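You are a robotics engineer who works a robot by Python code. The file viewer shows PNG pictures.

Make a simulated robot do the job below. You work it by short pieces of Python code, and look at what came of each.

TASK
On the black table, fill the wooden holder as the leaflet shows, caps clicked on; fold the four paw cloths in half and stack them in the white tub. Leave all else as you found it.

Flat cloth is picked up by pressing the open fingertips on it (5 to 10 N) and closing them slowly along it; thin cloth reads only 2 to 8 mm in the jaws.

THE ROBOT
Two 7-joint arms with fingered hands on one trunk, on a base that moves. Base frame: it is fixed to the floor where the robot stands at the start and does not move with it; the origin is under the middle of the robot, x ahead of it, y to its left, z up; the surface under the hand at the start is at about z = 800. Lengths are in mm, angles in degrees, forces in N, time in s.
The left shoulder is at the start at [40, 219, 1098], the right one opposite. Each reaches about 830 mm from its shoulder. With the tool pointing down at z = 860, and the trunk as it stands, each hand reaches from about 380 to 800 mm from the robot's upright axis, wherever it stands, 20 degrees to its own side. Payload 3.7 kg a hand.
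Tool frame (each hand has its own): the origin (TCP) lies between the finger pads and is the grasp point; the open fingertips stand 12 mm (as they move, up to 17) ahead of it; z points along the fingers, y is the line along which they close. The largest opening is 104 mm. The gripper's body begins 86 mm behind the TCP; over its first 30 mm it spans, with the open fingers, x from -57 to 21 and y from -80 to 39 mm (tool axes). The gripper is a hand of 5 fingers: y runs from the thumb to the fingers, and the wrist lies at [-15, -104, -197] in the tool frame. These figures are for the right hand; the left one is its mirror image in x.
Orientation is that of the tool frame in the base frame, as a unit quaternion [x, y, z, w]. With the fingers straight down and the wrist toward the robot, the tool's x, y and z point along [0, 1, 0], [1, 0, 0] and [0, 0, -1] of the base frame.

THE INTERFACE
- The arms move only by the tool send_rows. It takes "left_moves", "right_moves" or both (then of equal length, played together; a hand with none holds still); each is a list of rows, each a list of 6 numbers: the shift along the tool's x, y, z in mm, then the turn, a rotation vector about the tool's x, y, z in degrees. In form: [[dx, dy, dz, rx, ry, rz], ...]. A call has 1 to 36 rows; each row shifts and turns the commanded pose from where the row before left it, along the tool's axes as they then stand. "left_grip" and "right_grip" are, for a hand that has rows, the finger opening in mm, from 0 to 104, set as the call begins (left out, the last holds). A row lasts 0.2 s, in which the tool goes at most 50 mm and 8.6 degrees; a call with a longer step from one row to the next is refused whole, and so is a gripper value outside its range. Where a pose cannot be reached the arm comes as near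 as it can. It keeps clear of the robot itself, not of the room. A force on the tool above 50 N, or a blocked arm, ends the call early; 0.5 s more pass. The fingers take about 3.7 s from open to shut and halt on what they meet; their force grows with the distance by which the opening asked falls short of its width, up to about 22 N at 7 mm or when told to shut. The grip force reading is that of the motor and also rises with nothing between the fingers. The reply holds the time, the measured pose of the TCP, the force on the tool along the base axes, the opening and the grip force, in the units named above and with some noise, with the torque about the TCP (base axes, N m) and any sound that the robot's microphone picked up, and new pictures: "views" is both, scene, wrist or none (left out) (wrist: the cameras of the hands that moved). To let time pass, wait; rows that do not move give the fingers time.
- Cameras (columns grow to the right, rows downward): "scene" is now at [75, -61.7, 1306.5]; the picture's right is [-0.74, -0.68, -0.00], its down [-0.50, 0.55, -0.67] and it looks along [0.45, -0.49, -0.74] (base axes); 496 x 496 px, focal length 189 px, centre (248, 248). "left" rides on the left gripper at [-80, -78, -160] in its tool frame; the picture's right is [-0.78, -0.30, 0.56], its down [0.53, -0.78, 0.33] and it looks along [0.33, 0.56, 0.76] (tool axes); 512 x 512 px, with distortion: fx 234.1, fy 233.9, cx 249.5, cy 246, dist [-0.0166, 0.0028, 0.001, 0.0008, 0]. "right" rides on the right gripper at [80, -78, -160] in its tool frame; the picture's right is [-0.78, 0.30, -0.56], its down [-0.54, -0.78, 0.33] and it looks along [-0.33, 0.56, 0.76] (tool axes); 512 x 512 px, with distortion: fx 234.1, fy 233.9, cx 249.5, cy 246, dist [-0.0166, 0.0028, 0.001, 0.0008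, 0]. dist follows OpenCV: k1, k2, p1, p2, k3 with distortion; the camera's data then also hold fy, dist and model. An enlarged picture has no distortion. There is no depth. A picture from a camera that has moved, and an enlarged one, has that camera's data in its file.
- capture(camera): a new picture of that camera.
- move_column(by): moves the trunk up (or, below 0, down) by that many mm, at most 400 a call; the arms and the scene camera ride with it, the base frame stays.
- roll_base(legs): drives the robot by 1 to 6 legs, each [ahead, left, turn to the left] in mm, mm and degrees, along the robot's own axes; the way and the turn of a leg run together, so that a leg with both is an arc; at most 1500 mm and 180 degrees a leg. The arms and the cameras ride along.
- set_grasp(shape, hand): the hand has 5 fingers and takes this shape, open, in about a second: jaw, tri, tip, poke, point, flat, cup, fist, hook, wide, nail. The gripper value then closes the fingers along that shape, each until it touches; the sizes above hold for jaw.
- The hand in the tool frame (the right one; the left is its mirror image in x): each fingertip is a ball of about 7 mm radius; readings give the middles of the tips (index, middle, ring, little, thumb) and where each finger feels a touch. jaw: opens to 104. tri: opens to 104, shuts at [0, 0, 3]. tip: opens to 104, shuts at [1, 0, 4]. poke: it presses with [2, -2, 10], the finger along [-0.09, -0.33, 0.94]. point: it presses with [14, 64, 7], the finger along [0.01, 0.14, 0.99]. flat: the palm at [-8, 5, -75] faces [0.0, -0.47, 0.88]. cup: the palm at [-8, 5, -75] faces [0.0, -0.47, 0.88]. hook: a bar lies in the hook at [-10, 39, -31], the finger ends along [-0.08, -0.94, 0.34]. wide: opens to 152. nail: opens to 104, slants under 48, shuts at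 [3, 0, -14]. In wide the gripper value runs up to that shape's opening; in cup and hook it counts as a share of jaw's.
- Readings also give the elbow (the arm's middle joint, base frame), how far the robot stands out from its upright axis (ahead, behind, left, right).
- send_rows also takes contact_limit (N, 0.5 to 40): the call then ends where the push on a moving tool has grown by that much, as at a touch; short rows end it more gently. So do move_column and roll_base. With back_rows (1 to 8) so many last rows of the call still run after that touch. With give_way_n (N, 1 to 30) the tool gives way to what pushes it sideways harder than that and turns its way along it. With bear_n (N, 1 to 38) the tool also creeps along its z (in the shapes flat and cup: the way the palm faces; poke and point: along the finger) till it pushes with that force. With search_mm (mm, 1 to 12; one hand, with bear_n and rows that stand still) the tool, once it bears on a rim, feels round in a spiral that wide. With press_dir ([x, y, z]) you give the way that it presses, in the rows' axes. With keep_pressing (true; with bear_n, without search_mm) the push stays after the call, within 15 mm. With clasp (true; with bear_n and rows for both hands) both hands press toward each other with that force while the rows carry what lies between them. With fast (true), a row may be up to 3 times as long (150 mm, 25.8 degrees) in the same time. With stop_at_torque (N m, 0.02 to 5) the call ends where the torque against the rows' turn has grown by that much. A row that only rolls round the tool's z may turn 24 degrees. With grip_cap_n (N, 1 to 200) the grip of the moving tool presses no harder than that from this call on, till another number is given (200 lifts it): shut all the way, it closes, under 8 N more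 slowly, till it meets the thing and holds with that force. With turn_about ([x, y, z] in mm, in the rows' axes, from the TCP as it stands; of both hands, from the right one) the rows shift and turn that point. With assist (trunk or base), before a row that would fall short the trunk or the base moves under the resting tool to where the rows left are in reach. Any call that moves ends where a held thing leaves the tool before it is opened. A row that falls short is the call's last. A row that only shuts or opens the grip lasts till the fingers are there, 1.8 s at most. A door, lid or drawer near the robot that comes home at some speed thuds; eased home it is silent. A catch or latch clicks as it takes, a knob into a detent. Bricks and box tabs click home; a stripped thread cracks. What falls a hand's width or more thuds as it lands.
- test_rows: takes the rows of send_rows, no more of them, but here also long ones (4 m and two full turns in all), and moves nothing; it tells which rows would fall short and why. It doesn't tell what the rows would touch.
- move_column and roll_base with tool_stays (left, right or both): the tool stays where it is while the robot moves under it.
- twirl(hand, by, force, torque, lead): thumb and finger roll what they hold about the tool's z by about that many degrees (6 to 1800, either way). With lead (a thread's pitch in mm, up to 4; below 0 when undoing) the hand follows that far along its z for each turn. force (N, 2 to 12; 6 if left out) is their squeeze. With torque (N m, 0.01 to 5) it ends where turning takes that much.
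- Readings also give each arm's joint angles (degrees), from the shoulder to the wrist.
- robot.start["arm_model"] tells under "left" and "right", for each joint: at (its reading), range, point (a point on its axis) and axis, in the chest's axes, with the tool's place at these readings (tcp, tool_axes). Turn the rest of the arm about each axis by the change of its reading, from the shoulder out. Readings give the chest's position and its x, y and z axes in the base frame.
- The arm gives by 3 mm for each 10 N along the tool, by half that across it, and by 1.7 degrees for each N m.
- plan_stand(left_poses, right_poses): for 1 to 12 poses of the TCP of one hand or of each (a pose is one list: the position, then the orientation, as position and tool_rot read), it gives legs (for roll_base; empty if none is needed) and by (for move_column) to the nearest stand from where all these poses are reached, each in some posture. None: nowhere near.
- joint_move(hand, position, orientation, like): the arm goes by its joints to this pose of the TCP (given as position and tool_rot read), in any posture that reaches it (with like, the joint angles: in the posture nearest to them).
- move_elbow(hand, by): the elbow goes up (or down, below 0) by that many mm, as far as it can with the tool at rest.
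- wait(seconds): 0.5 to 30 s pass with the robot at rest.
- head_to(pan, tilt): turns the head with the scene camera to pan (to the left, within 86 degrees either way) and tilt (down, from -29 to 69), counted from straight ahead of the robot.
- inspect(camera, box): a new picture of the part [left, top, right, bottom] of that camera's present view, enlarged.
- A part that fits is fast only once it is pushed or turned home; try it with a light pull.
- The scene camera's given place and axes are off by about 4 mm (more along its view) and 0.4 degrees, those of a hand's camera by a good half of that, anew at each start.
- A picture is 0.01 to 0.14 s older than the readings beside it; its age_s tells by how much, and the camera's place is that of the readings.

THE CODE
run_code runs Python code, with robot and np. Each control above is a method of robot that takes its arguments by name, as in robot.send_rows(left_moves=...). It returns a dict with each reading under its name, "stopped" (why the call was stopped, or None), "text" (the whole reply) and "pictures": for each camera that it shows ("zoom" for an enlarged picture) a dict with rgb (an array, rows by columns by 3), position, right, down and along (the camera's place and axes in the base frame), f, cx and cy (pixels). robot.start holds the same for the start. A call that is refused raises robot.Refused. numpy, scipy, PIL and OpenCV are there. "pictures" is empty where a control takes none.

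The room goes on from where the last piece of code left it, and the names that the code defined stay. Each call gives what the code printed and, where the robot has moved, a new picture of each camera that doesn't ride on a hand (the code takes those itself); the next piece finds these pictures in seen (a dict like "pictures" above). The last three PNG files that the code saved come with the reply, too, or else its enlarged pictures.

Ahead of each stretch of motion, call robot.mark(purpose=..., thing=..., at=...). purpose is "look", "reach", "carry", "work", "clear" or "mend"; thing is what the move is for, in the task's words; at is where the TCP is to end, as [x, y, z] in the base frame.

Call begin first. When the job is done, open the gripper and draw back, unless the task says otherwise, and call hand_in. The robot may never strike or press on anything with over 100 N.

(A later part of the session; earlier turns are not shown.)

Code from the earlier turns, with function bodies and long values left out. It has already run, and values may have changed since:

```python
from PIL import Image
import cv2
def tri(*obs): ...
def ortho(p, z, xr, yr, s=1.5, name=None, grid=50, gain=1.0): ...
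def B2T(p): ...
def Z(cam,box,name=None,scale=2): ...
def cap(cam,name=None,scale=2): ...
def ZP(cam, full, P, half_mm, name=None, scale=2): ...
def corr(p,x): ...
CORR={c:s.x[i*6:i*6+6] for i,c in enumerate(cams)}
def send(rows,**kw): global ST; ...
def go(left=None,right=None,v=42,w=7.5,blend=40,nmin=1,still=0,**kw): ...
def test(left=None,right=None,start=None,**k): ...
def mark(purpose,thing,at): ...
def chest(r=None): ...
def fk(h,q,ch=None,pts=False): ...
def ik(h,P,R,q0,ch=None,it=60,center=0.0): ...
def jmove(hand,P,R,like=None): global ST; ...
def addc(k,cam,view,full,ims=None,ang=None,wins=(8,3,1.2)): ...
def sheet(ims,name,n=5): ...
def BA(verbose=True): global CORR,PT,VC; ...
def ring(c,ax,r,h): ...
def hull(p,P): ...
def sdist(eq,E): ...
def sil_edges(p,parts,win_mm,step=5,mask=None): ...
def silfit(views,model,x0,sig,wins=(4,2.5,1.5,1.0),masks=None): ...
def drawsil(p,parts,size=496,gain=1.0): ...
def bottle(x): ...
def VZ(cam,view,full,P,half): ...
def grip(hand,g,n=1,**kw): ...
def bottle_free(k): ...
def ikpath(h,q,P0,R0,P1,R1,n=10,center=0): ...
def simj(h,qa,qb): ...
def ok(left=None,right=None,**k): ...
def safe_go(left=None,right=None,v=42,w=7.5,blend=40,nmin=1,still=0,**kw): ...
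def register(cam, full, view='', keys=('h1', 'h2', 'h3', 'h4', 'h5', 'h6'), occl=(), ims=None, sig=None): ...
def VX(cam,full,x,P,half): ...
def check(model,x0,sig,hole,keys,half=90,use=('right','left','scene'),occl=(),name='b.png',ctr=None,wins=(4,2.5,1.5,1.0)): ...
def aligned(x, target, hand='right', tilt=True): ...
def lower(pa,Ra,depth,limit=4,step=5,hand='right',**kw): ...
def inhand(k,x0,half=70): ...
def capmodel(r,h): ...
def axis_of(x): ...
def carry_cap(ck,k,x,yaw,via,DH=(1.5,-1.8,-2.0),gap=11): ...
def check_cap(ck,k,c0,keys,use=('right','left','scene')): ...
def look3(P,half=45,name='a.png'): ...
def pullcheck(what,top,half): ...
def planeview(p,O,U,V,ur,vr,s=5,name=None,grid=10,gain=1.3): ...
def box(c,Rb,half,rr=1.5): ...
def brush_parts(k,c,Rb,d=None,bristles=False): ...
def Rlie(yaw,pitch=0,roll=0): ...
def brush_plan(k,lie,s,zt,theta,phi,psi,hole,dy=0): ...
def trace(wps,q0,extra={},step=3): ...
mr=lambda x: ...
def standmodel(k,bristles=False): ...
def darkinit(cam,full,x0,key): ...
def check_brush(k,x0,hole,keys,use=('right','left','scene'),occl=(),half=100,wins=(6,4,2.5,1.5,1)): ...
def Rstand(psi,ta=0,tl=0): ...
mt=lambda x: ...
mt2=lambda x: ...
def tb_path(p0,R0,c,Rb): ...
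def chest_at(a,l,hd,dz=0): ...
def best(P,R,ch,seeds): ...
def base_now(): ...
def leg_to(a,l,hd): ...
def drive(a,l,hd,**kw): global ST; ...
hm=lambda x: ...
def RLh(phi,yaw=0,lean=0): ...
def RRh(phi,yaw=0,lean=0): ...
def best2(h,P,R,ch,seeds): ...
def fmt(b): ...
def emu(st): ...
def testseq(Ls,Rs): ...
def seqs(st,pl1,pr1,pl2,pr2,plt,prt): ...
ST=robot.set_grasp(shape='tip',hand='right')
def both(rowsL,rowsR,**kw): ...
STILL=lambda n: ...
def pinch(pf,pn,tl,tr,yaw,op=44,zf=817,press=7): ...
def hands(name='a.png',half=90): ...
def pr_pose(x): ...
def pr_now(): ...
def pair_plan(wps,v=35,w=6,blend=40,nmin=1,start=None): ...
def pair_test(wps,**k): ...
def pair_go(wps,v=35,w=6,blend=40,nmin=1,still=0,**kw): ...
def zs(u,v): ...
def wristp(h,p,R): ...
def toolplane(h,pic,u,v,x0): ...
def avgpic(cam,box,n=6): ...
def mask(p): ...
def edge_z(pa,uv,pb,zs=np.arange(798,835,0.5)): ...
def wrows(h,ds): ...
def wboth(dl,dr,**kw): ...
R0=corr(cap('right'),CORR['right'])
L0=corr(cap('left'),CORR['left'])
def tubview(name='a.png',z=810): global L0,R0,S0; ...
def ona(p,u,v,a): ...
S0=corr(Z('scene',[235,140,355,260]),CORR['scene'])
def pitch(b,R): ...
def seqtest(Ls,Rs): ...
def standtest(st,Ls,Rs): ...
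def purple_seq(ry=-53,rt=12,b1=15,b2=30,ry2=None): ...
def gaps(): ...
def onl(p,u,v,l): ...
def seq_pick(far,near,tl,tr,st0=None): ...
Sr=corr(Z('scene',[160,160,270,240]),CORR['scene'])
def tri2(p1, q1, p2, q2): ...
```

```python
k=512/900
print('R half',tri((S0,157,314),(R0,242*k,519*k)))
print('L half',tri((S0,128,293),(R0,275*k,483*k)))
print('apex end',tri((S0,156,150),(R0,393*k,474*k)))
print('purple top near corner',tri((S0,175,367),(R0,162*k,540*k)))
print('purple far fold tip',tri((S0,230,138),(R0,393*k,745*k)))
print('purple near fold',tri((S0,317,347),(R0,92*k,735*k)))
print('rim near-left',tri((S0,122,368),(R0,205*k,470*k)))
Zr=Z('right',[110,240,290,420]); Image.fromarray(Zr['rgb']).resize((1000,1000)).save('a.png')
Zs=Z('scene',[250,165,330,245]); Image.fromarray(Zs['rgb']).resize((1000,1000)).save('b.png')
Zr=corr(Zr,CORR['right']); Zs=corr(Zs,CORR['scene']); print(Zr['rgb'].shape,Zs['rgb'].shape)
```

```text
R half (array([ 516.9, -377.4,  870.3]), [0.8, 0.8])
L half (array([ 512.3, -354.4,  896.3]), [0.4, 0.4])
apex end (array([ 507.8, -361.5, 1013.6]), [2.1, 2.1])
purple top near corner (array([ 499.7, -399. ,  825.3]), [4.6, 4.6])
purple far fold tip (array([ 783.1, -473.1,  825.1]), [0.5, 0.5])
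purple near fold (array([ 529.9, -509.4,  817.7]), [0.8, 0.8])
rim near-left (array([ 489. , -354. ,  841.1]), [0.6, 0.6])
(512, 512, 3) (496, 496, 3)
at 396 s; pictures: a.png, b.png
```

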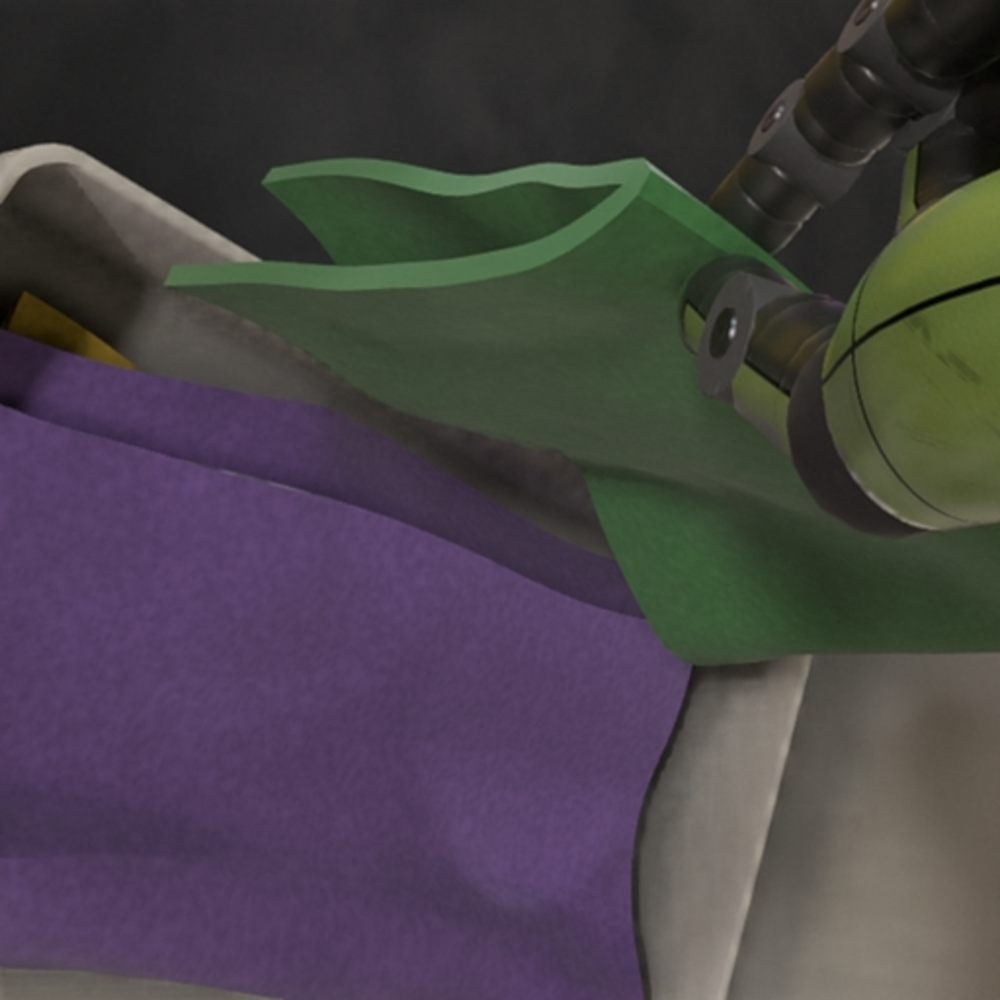

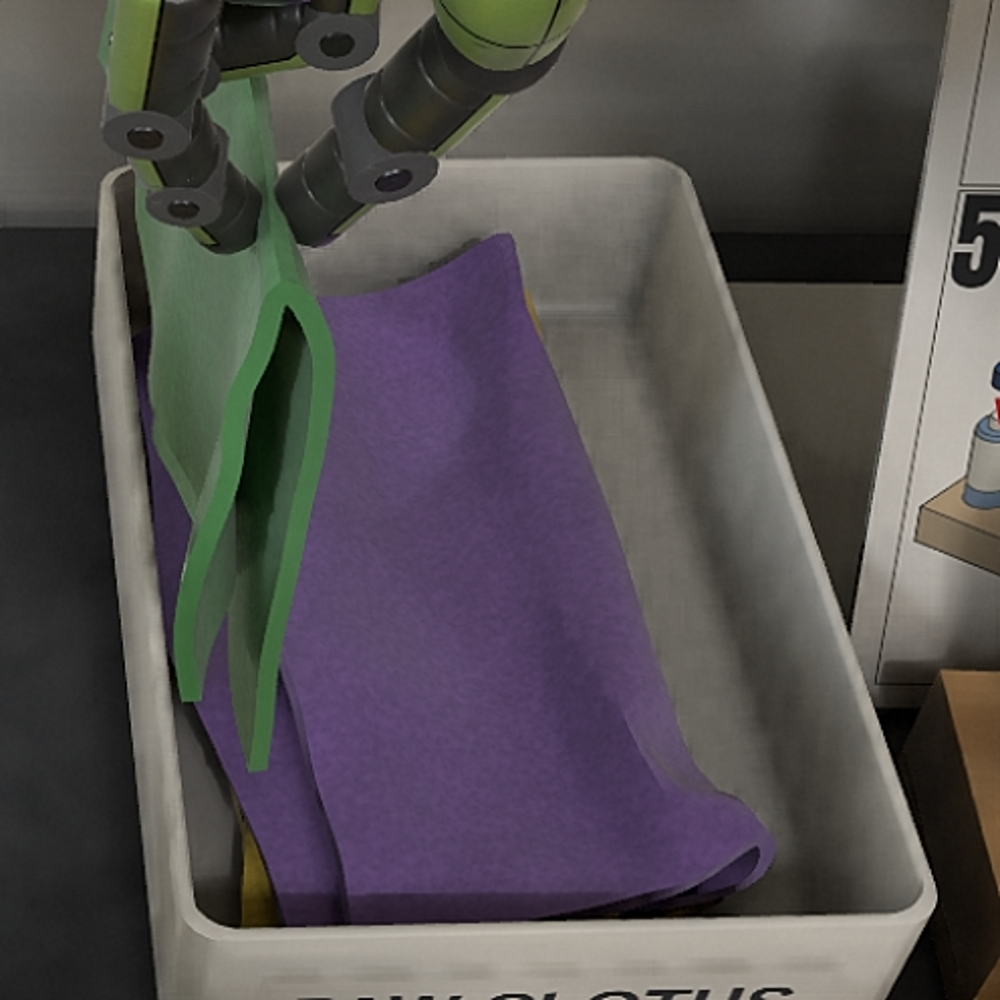

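```python
Image.fromarray(np.hstack([ortho(L0,905,(480,800),(-440,-310),2.5,grid=10,gain=1.4),ortho(S0,878,(480,800),(-440,-310),2.5,grid=10,gain=1.4),ortho(R0,878,(480,800),(-440,-310),2.5,grid=10,gain=1.6)])).save('a.png')
```

```text
at 396 s; pictures: a.png
```

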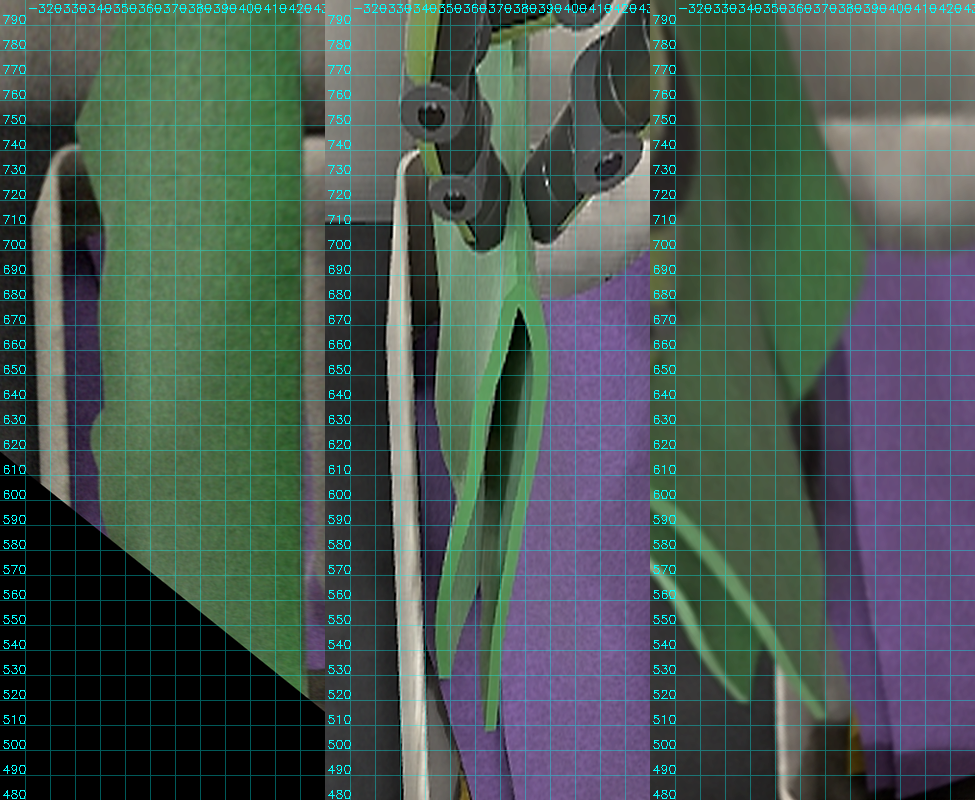

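```python
wps=[[631,-378,988,-2,207,25.5,18.4,7,15],[631,-381,962,-2,207,25.5,18.4,8,12],[631,-401,937,-2,207,25.5,18.4,8,12],[631,-413,926,-2,207,25.5,18.4,8]]
print(pair_test(wps,v=12))
pair_go(wps,v=12)
print(gaps(),pr_now())
tubview('a.png',832)
Image.fromarray(Z('scene',[250,165,330,245])['rgb']).resize((900,900)).save('b.png')
```

```text
(11, ['every row is in reach'])
left p [ 733.9 -416.7  930.1] eul [ 25.8  -0.1 -91.9] F [-2.4 -0.4 -0.7] open 0.0 grip 16.3 q [ 77.  12. -52.  48.  71. -64. -59.]
right p [ 527.8 -409.2  921.7] eul [-18.5  -0.1  88.1] F [ 2.7 -0.7 -0.4] open 10.3 grip 16.4 q [ 84.  27. -79.  91.  98. -59. -49.]
t 398.3 stopped None ["left joints allow a turn about the tool's z of: [20.0, -80.0]", "right joints allow a turn about the tool's z of: [190.0, -140.0]"]
left [-2.8 -2.9  2.1] [  1.3 -16.9   4.6]
right [ 1.1 10.6  2.9] [-0.4 -3.8  1.5]
[14.8, 14.5] [ 630.8 -412.9  925.9   -2.1  206.3   25.8   18.5    8.4]
at 399 s; pictures: scene, a.png, b.png
```

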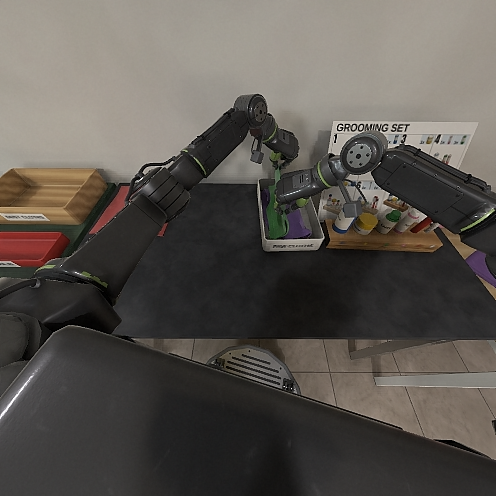

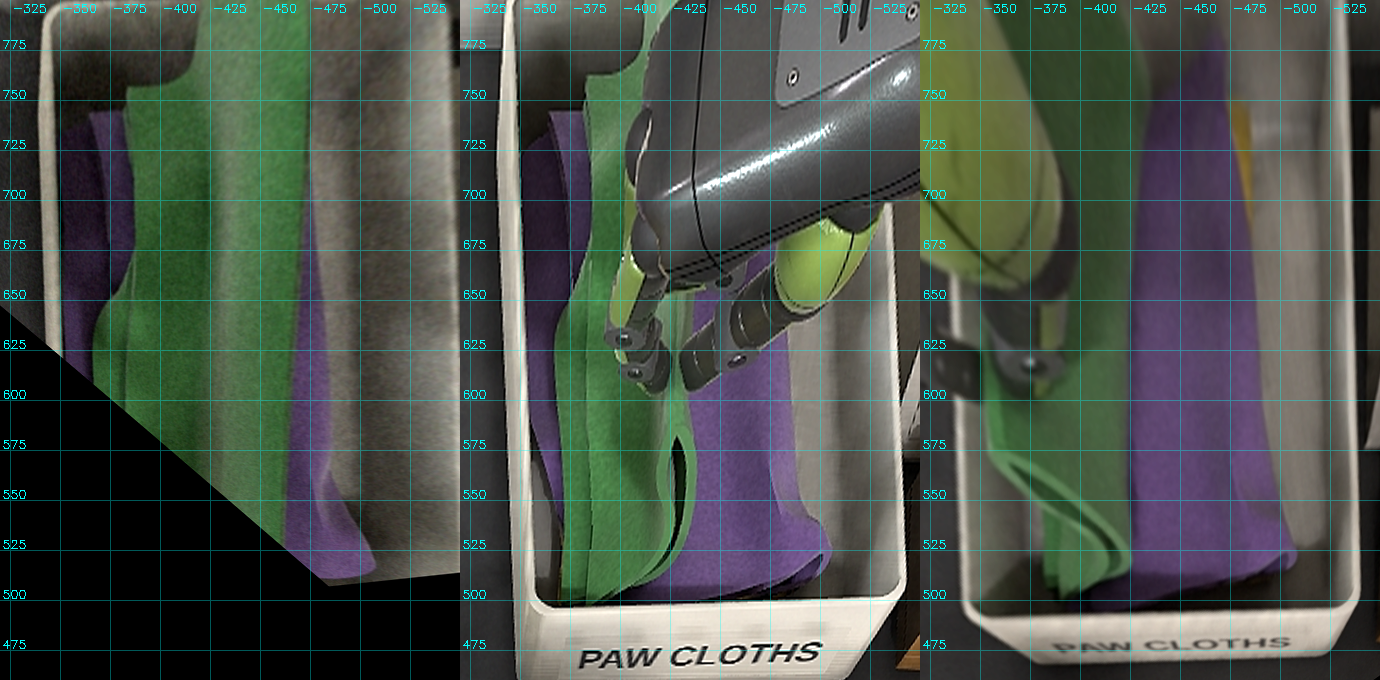

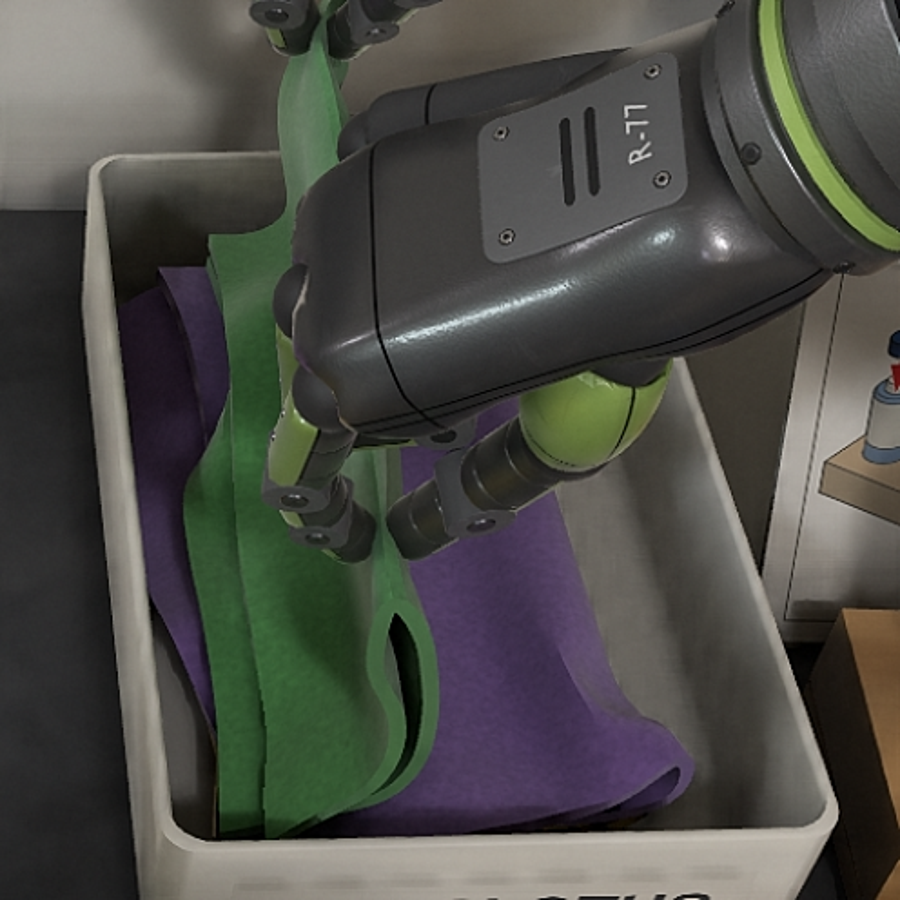

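```python
wps=[[631,-468,864,-4,207,25.5,18.4,4]]
print(pair_test(wps,v=14))
pair_go(wps,v=14)
print(gaps(),pr_now())
tubview('a.png',835)
Image.fromarray(Z('scene',[250,165,330,245])['rgb']).resize((900,900)).save('b.png')
```

```text
(9, ['every row is in reach'])
left p [ 734.1 -475.8  865.7] eul [ 25.5  -0.  -93.9] F [-2.2  0.1 -0.4] open 0.0 grip 16.0 q [ 77.  -2. -51.  27.  72. -56. -71.]
right p [ 527.3 -462.5  861.7] eul [-18.5  -0.   86.2] F [ 2.5 -0.6 -0.1] open 10.3 grip 16.2 q [ 77.  34. -79.  91.  96. -56. -56.]
t 400.7 stopped None ["left joints allow a turn about the tool's z of: [0.0, -70.0]", "right joints allow a turn about the tool's z of: [140.0, -140.0]"]
left [-2.8 -2.9  2.1] [  1.3 -16.9   4.6]
right [ 1.1 10.6  2.9] [-0.4 -3.8  1.5]
[14.8, 14.5] [ 630.7 -469.2  863.7   -3.7  207.2   25.5   18.4    4. ]
at 401 s; pictures: scene, a.png, b.png
```

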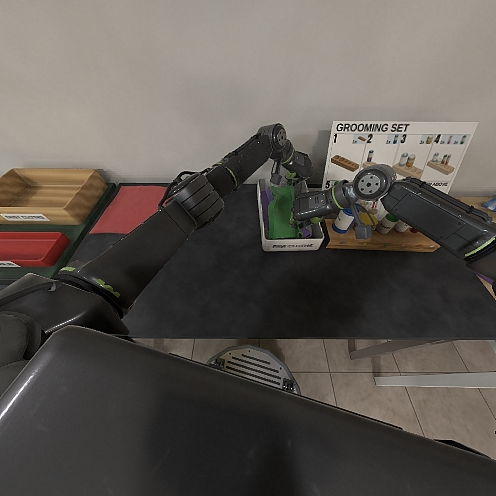

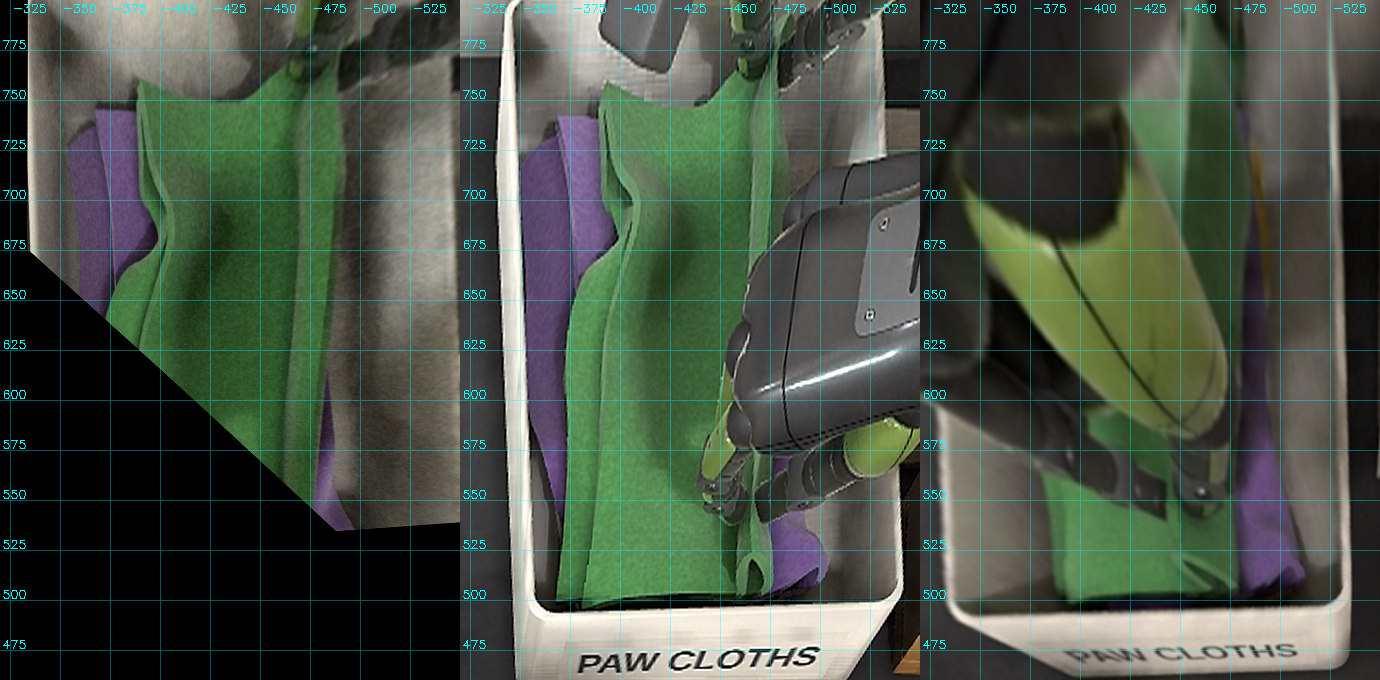

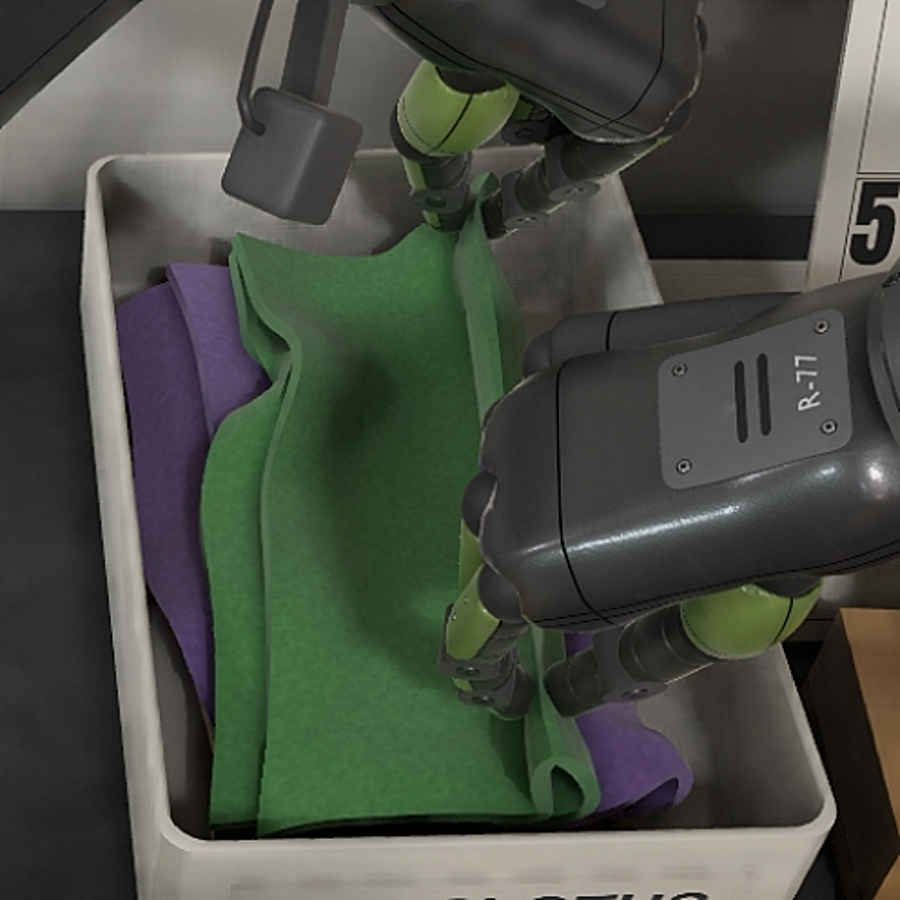

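```python
za=ZP('left',L0,np.array([685,-395,845.]),45)['rgb']; zb=ZP('scene',corr(cap('scene'),CORR['scene']),np.array([685,-395,845.]),20)['rgb']
Image.fromarray(np.hstack([cv2.resize(za,(800,800)),cv2.resize(zb,(800,800))])).save('a.png')
Image.fromarray(L0['rgb']).resize((1024,1024)).save('b.png')
```

```text
at 401 s; pictures: a.png, b.png
```

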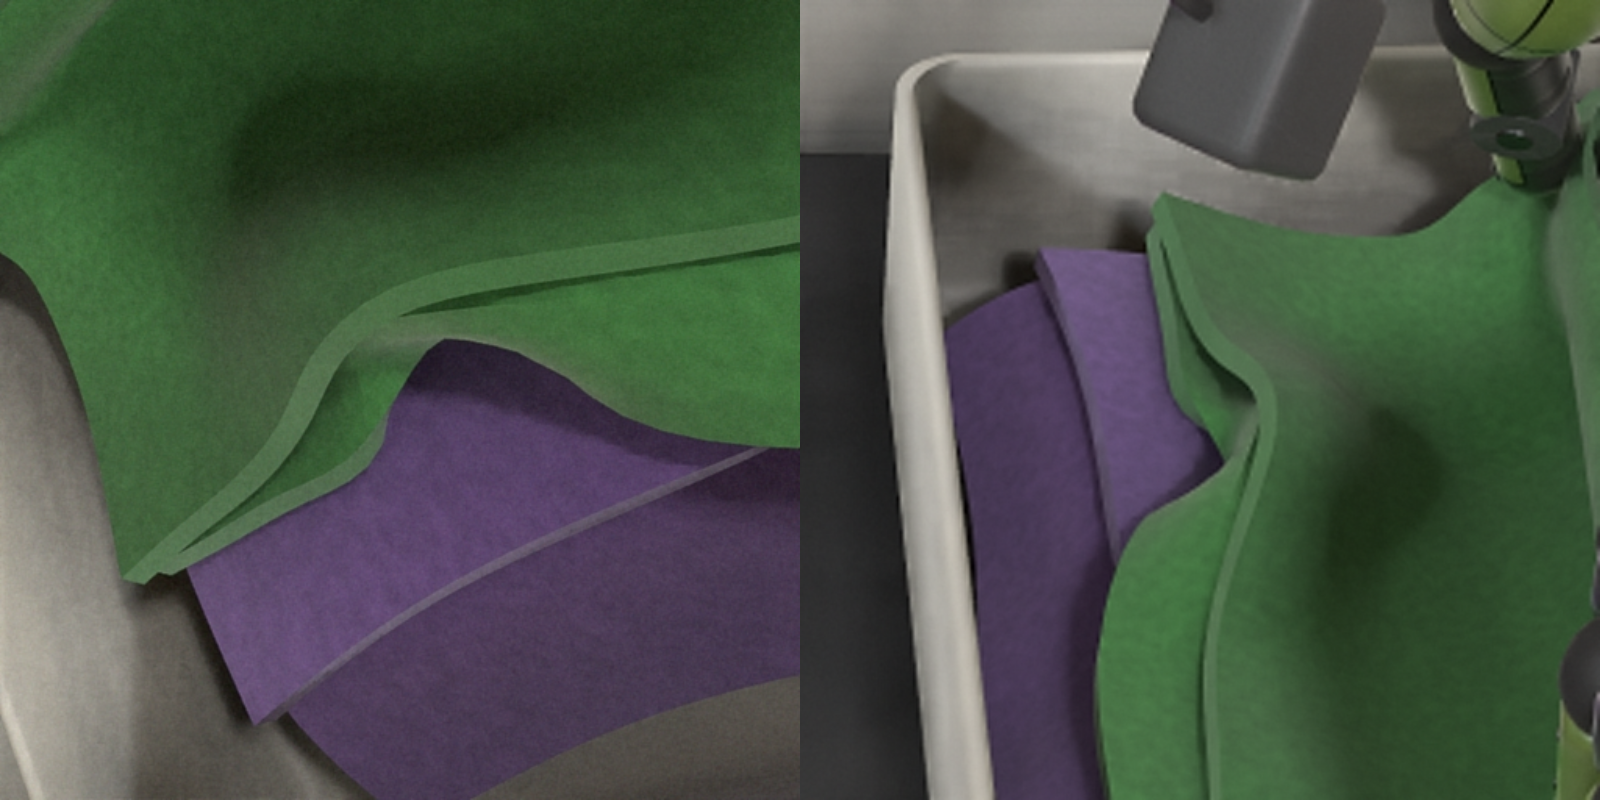

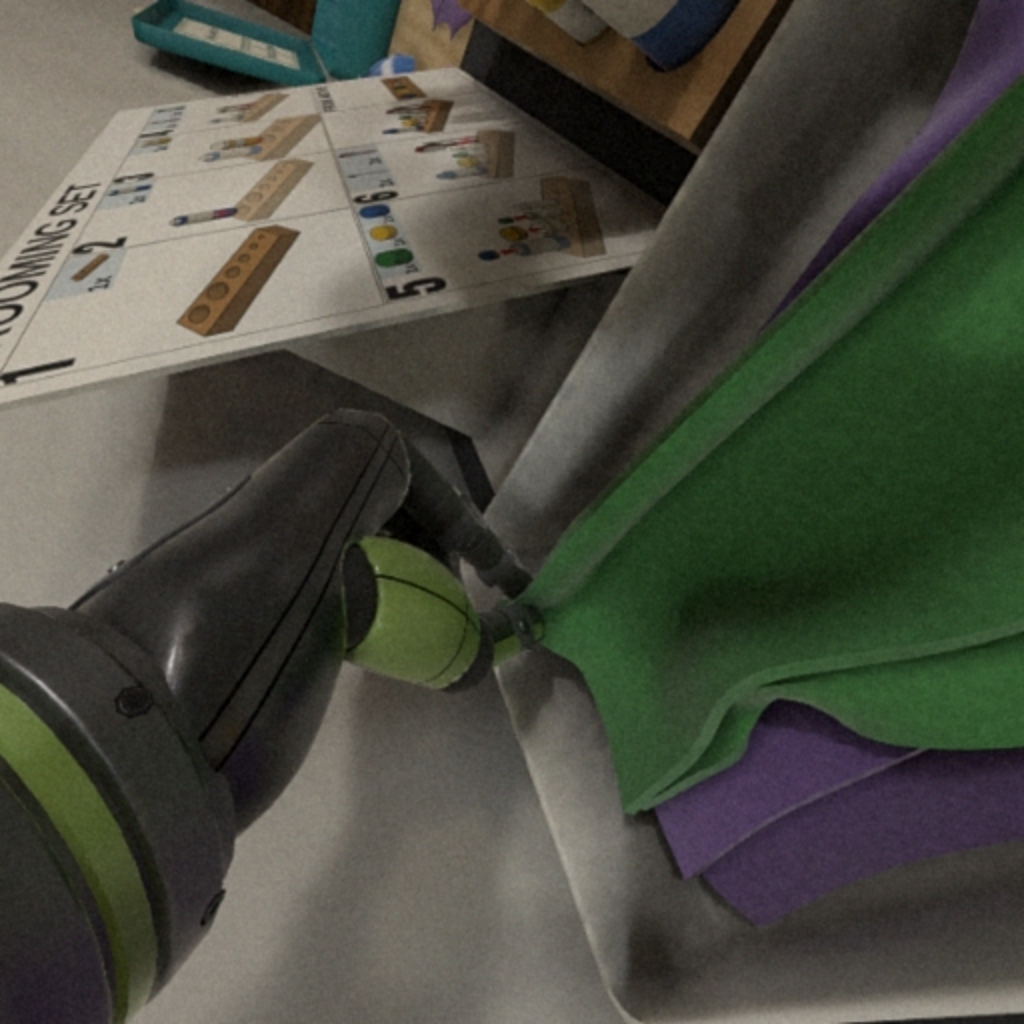

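```python
mark('mend','green paw cloth',[734,-372,1000])
wps=[[631,-415,930,-2,207,26,18,6,25],[631,-385,965,-1,206,29,16,9,20],[631,-371,995,-1,205.5,32,14.5,11]]
print(pair_test(wps,v=22))
pair_go(wps,v=22)
print(gaps(),pr_now())
tubview('c.png',832)
Image.fromarray(np.hstack([ortho(L0,884,(480,800),(-440,-310),2.5,grid=10,gain=1.4),ortho(S0,852,(480,800),(-440,-310),2.5,grid=10,gain=1.4),ortho(R0,855,(480,800),(-440,-310),2.5,grid=10,gain=1.6)])).save('a.png')
Image.fromarray(np.hstack([cv2.resize(Z('scene',[250,165,330,245])['rgb'],(800,800)),cv2.resize(Z('right',[110,240,330,460])['rgb'],(800,800))])).save('b.png')
```

```text
(10, ['every row is in reach'])
left p [ 734.6 -372.2 1000.6] eul [ 32.1  -0.  -91.1] F [-2.3 -0.6 -1.1] open 0.0 grip 16.0 q [ 81.  21. -53.  62.  71. -67. -54.]
right p [ 529.5 -367.5  990.2] eul [-14.3   0.1  88.7] F [ 2.7 -0.3 -0.1] open 10.3 grip 15.9 q [ 92.  18. -76.  84. 104. -67. -44.]
t 403.6 stopped None ["left joints allow a turn about the tool's z of: [30.0, -60.0]", "right joints allow a turn about the tool's z of: [210.0, -120.0]"]
left [-2.8 -2.9  2.1] [  1.3 -16.9   4.6]
right [ 1.1 10.6  2.9] [-0.4 -3.8  1.5]
[14.8, 14.5] [ 632.1 -369.8  995.4   -1.3  205.1   32.1   14.3   10.4]
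at 404 s; pictures: scene, c.png, a.png, b.png
```

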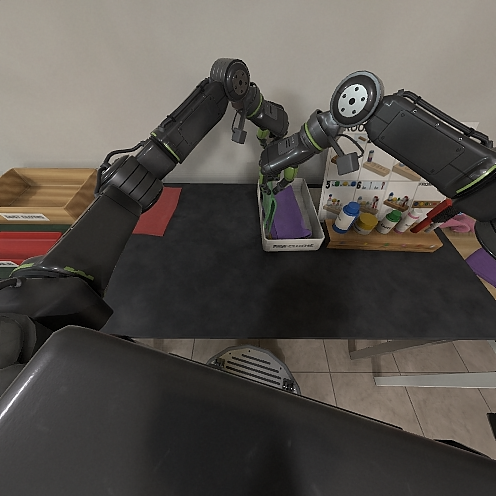

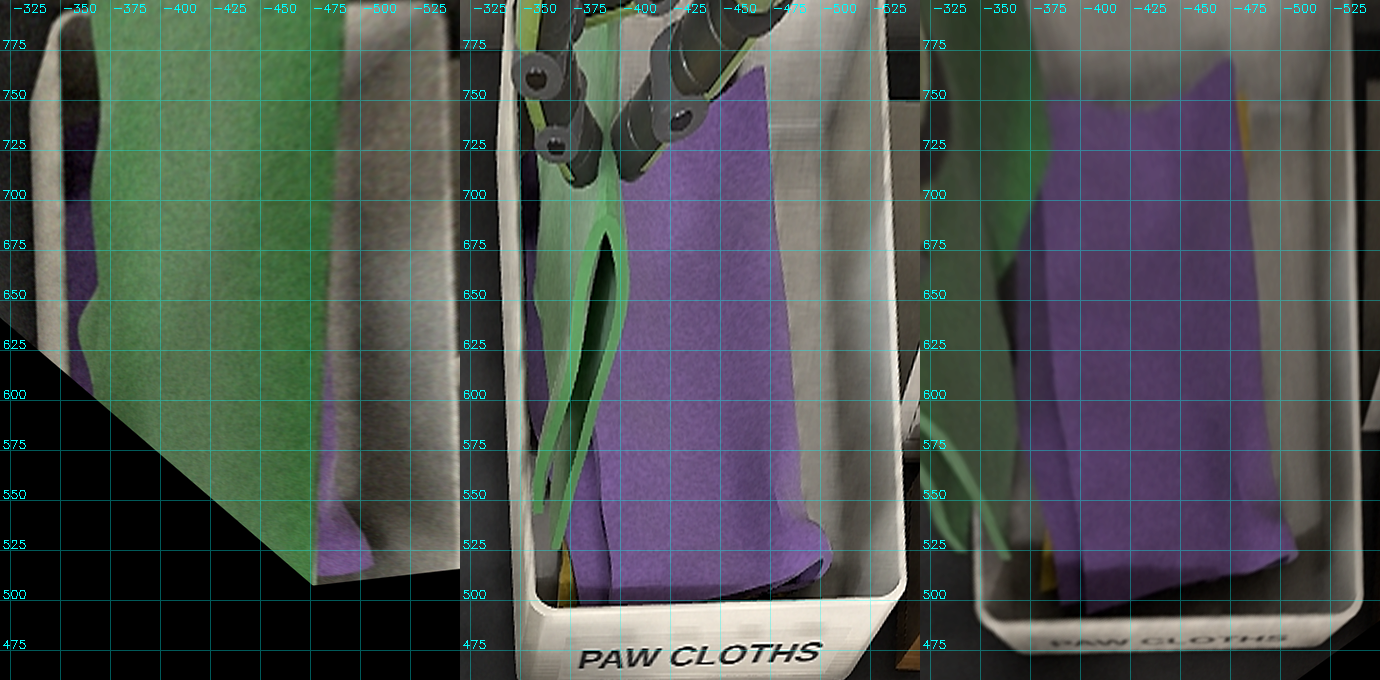

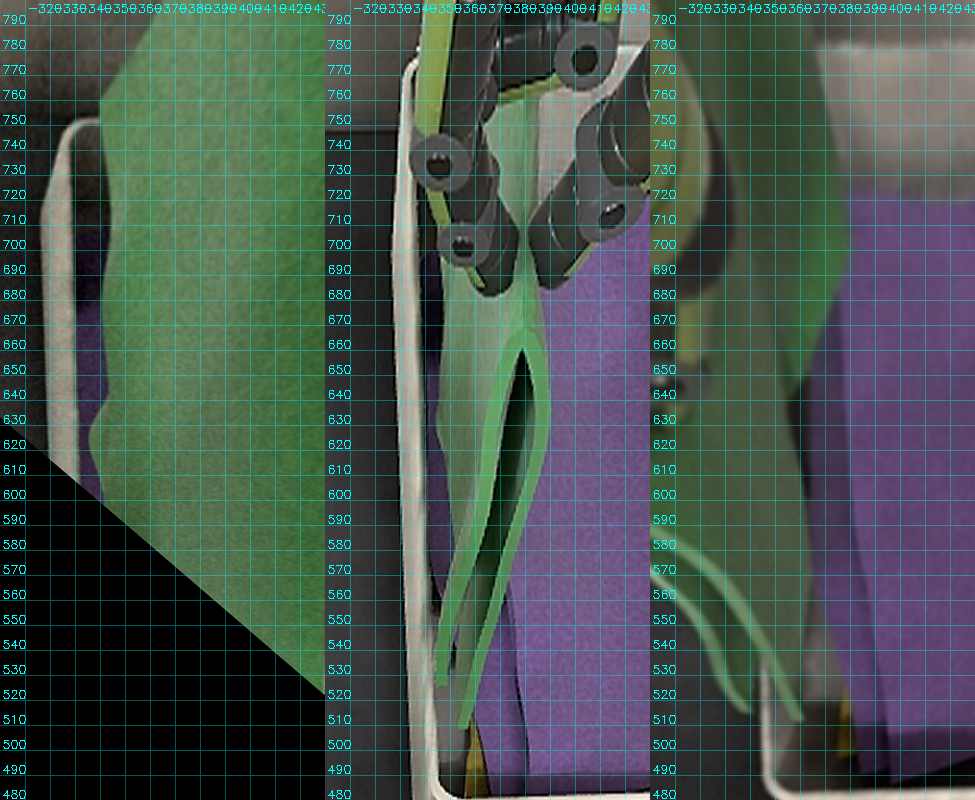

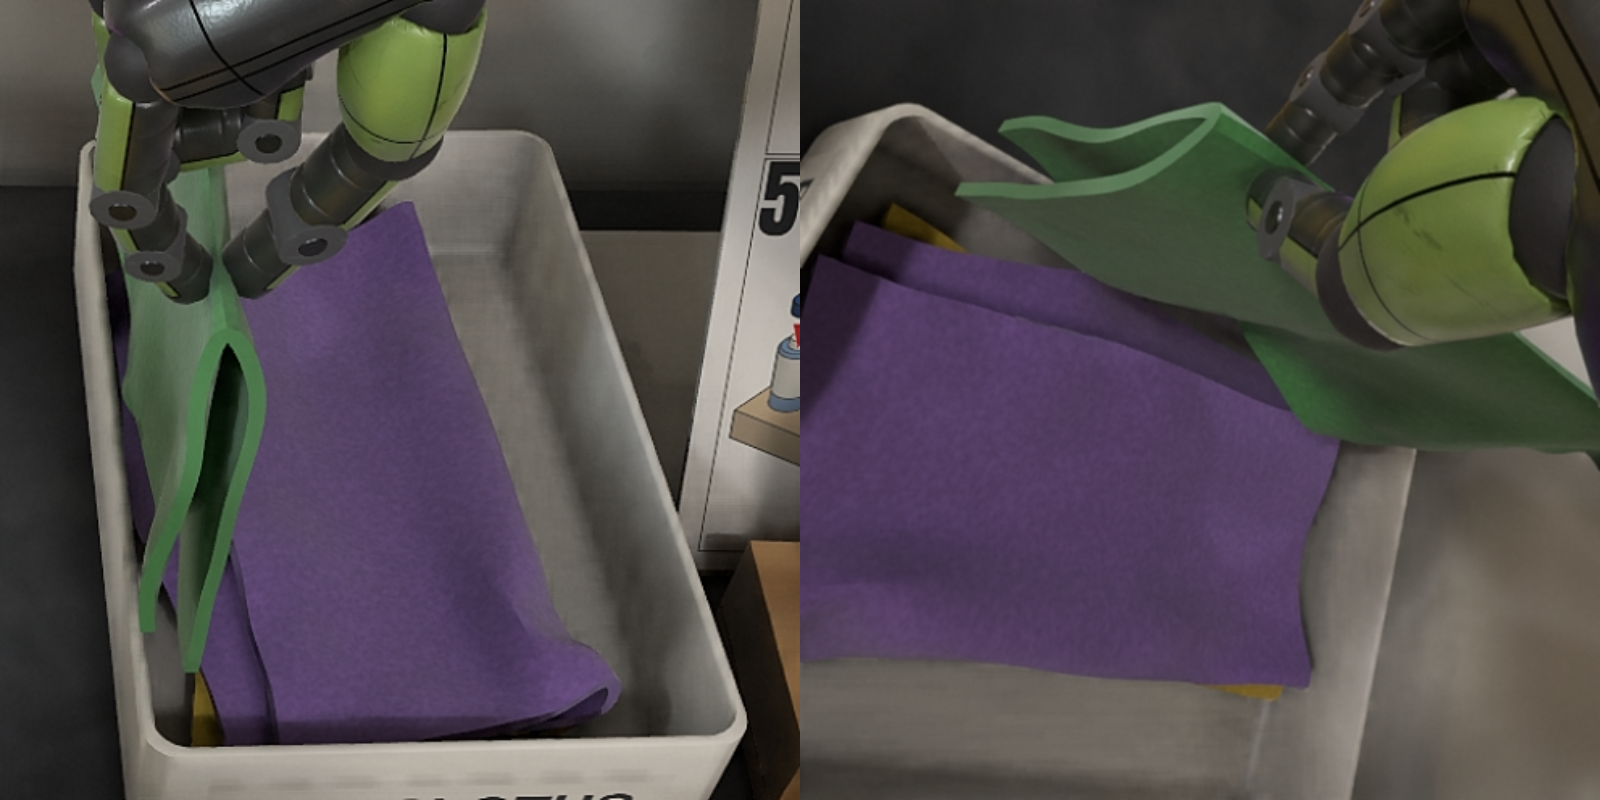

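```python
wps=[[630,-373,982,-1,205,32,14.5,12,8],[630,-393,970,-1,205,32,14.5,12,10],[630,-409,958,-1,205,32,14.5,11]]
pair_go(wps,v=9)
print(gaps(),pr_now())
tubview('a.png',832)
Image.fromarray(np.hstack([cv2.resize(Z('scene',[250,165,330,245])['rgb'],(800,800)),cv2.resize(ZP('left',L0,np.array([680,-385,845.]),70)['rgb'],(800,800))])).save('b.png')
```

```text
left p [ 732.4 -411.2  963.5] eul [ 32.1  -0.  -91.1] F [-1.9 -0.5 -1.1] open 0.0 grip 16.0 q [ 78.  16. -55.  59.  68. -63. -53.]
right p [ 527.4 -408.   952.4] eul [-14.3   0.1  89.2] F [ 1.9 -0.5  0. ] open 10.3 grip 15.9 q [ 87.  24. -76.  86. 103. -67. -50.]
t 407.1 stopped None ["left joints allow a turn about the tool's z of: [30.0, -60.0]", "right joints allow a turn about the tool's z of: [200.0, -130.0]"]
left [-2.7 -1.9  2.3] [  0.2 -16.1   4. ]
right [ 1.1 10.6  2.9] [-0.4 -3.8  1.5]
[14.6, 14.5] [ 629.9 -409.6  957.9   -0.9  205.1   32.1   14.3   11.1]
at 408 s; pictures: scene, a.png, b.png
```

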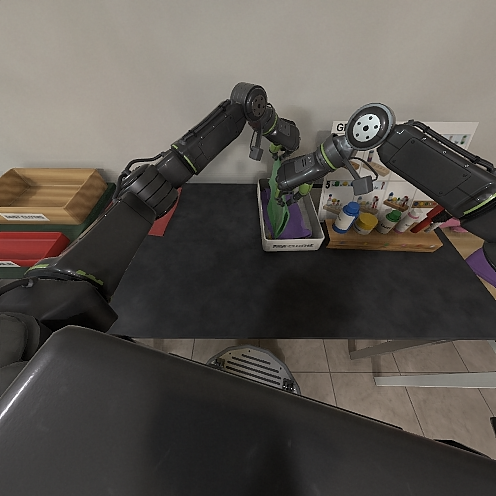

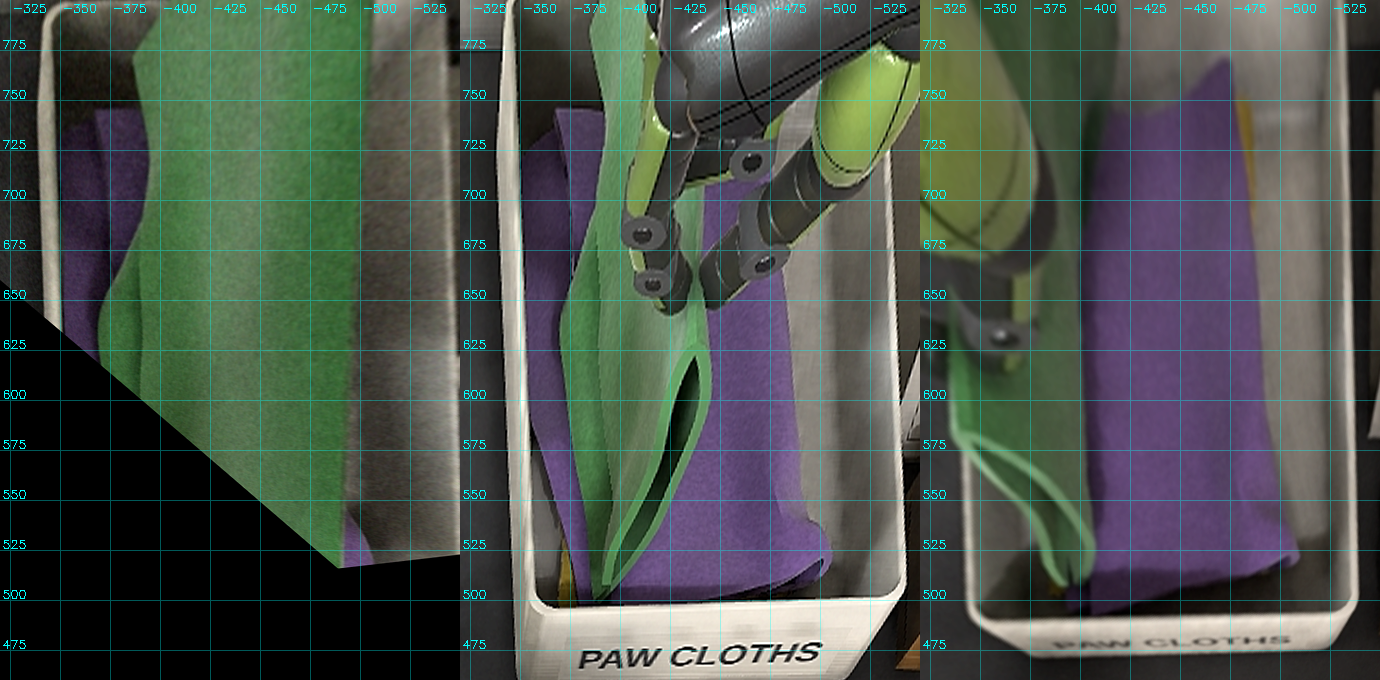

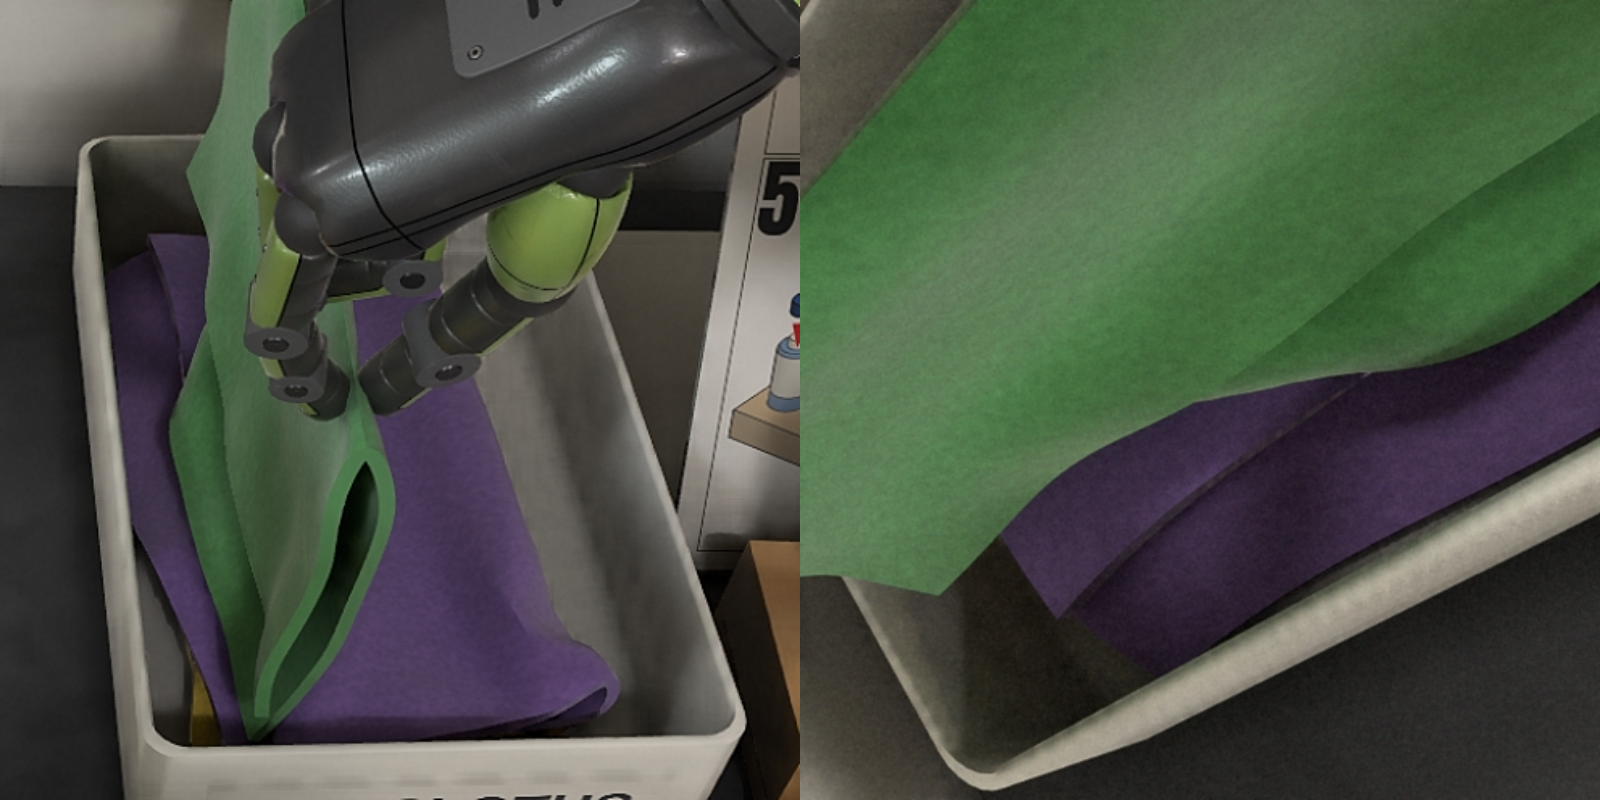

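```python
z1=ZP('right',R0,np.array([690,-405,850.]),60)
Image.fromarray(np.hstack([cv2.resize(R0['rgb'],(900,900)),np.clip(cv2.resize(z1['rgb'],(900,900)).astype(float)*1.6,0,255).astype(np.uint8)])).save('a.png')
print(R0['position'])
```

```text
[ 407.8 -484.7 1088.6]
at 408 s; pictures: a.png
```

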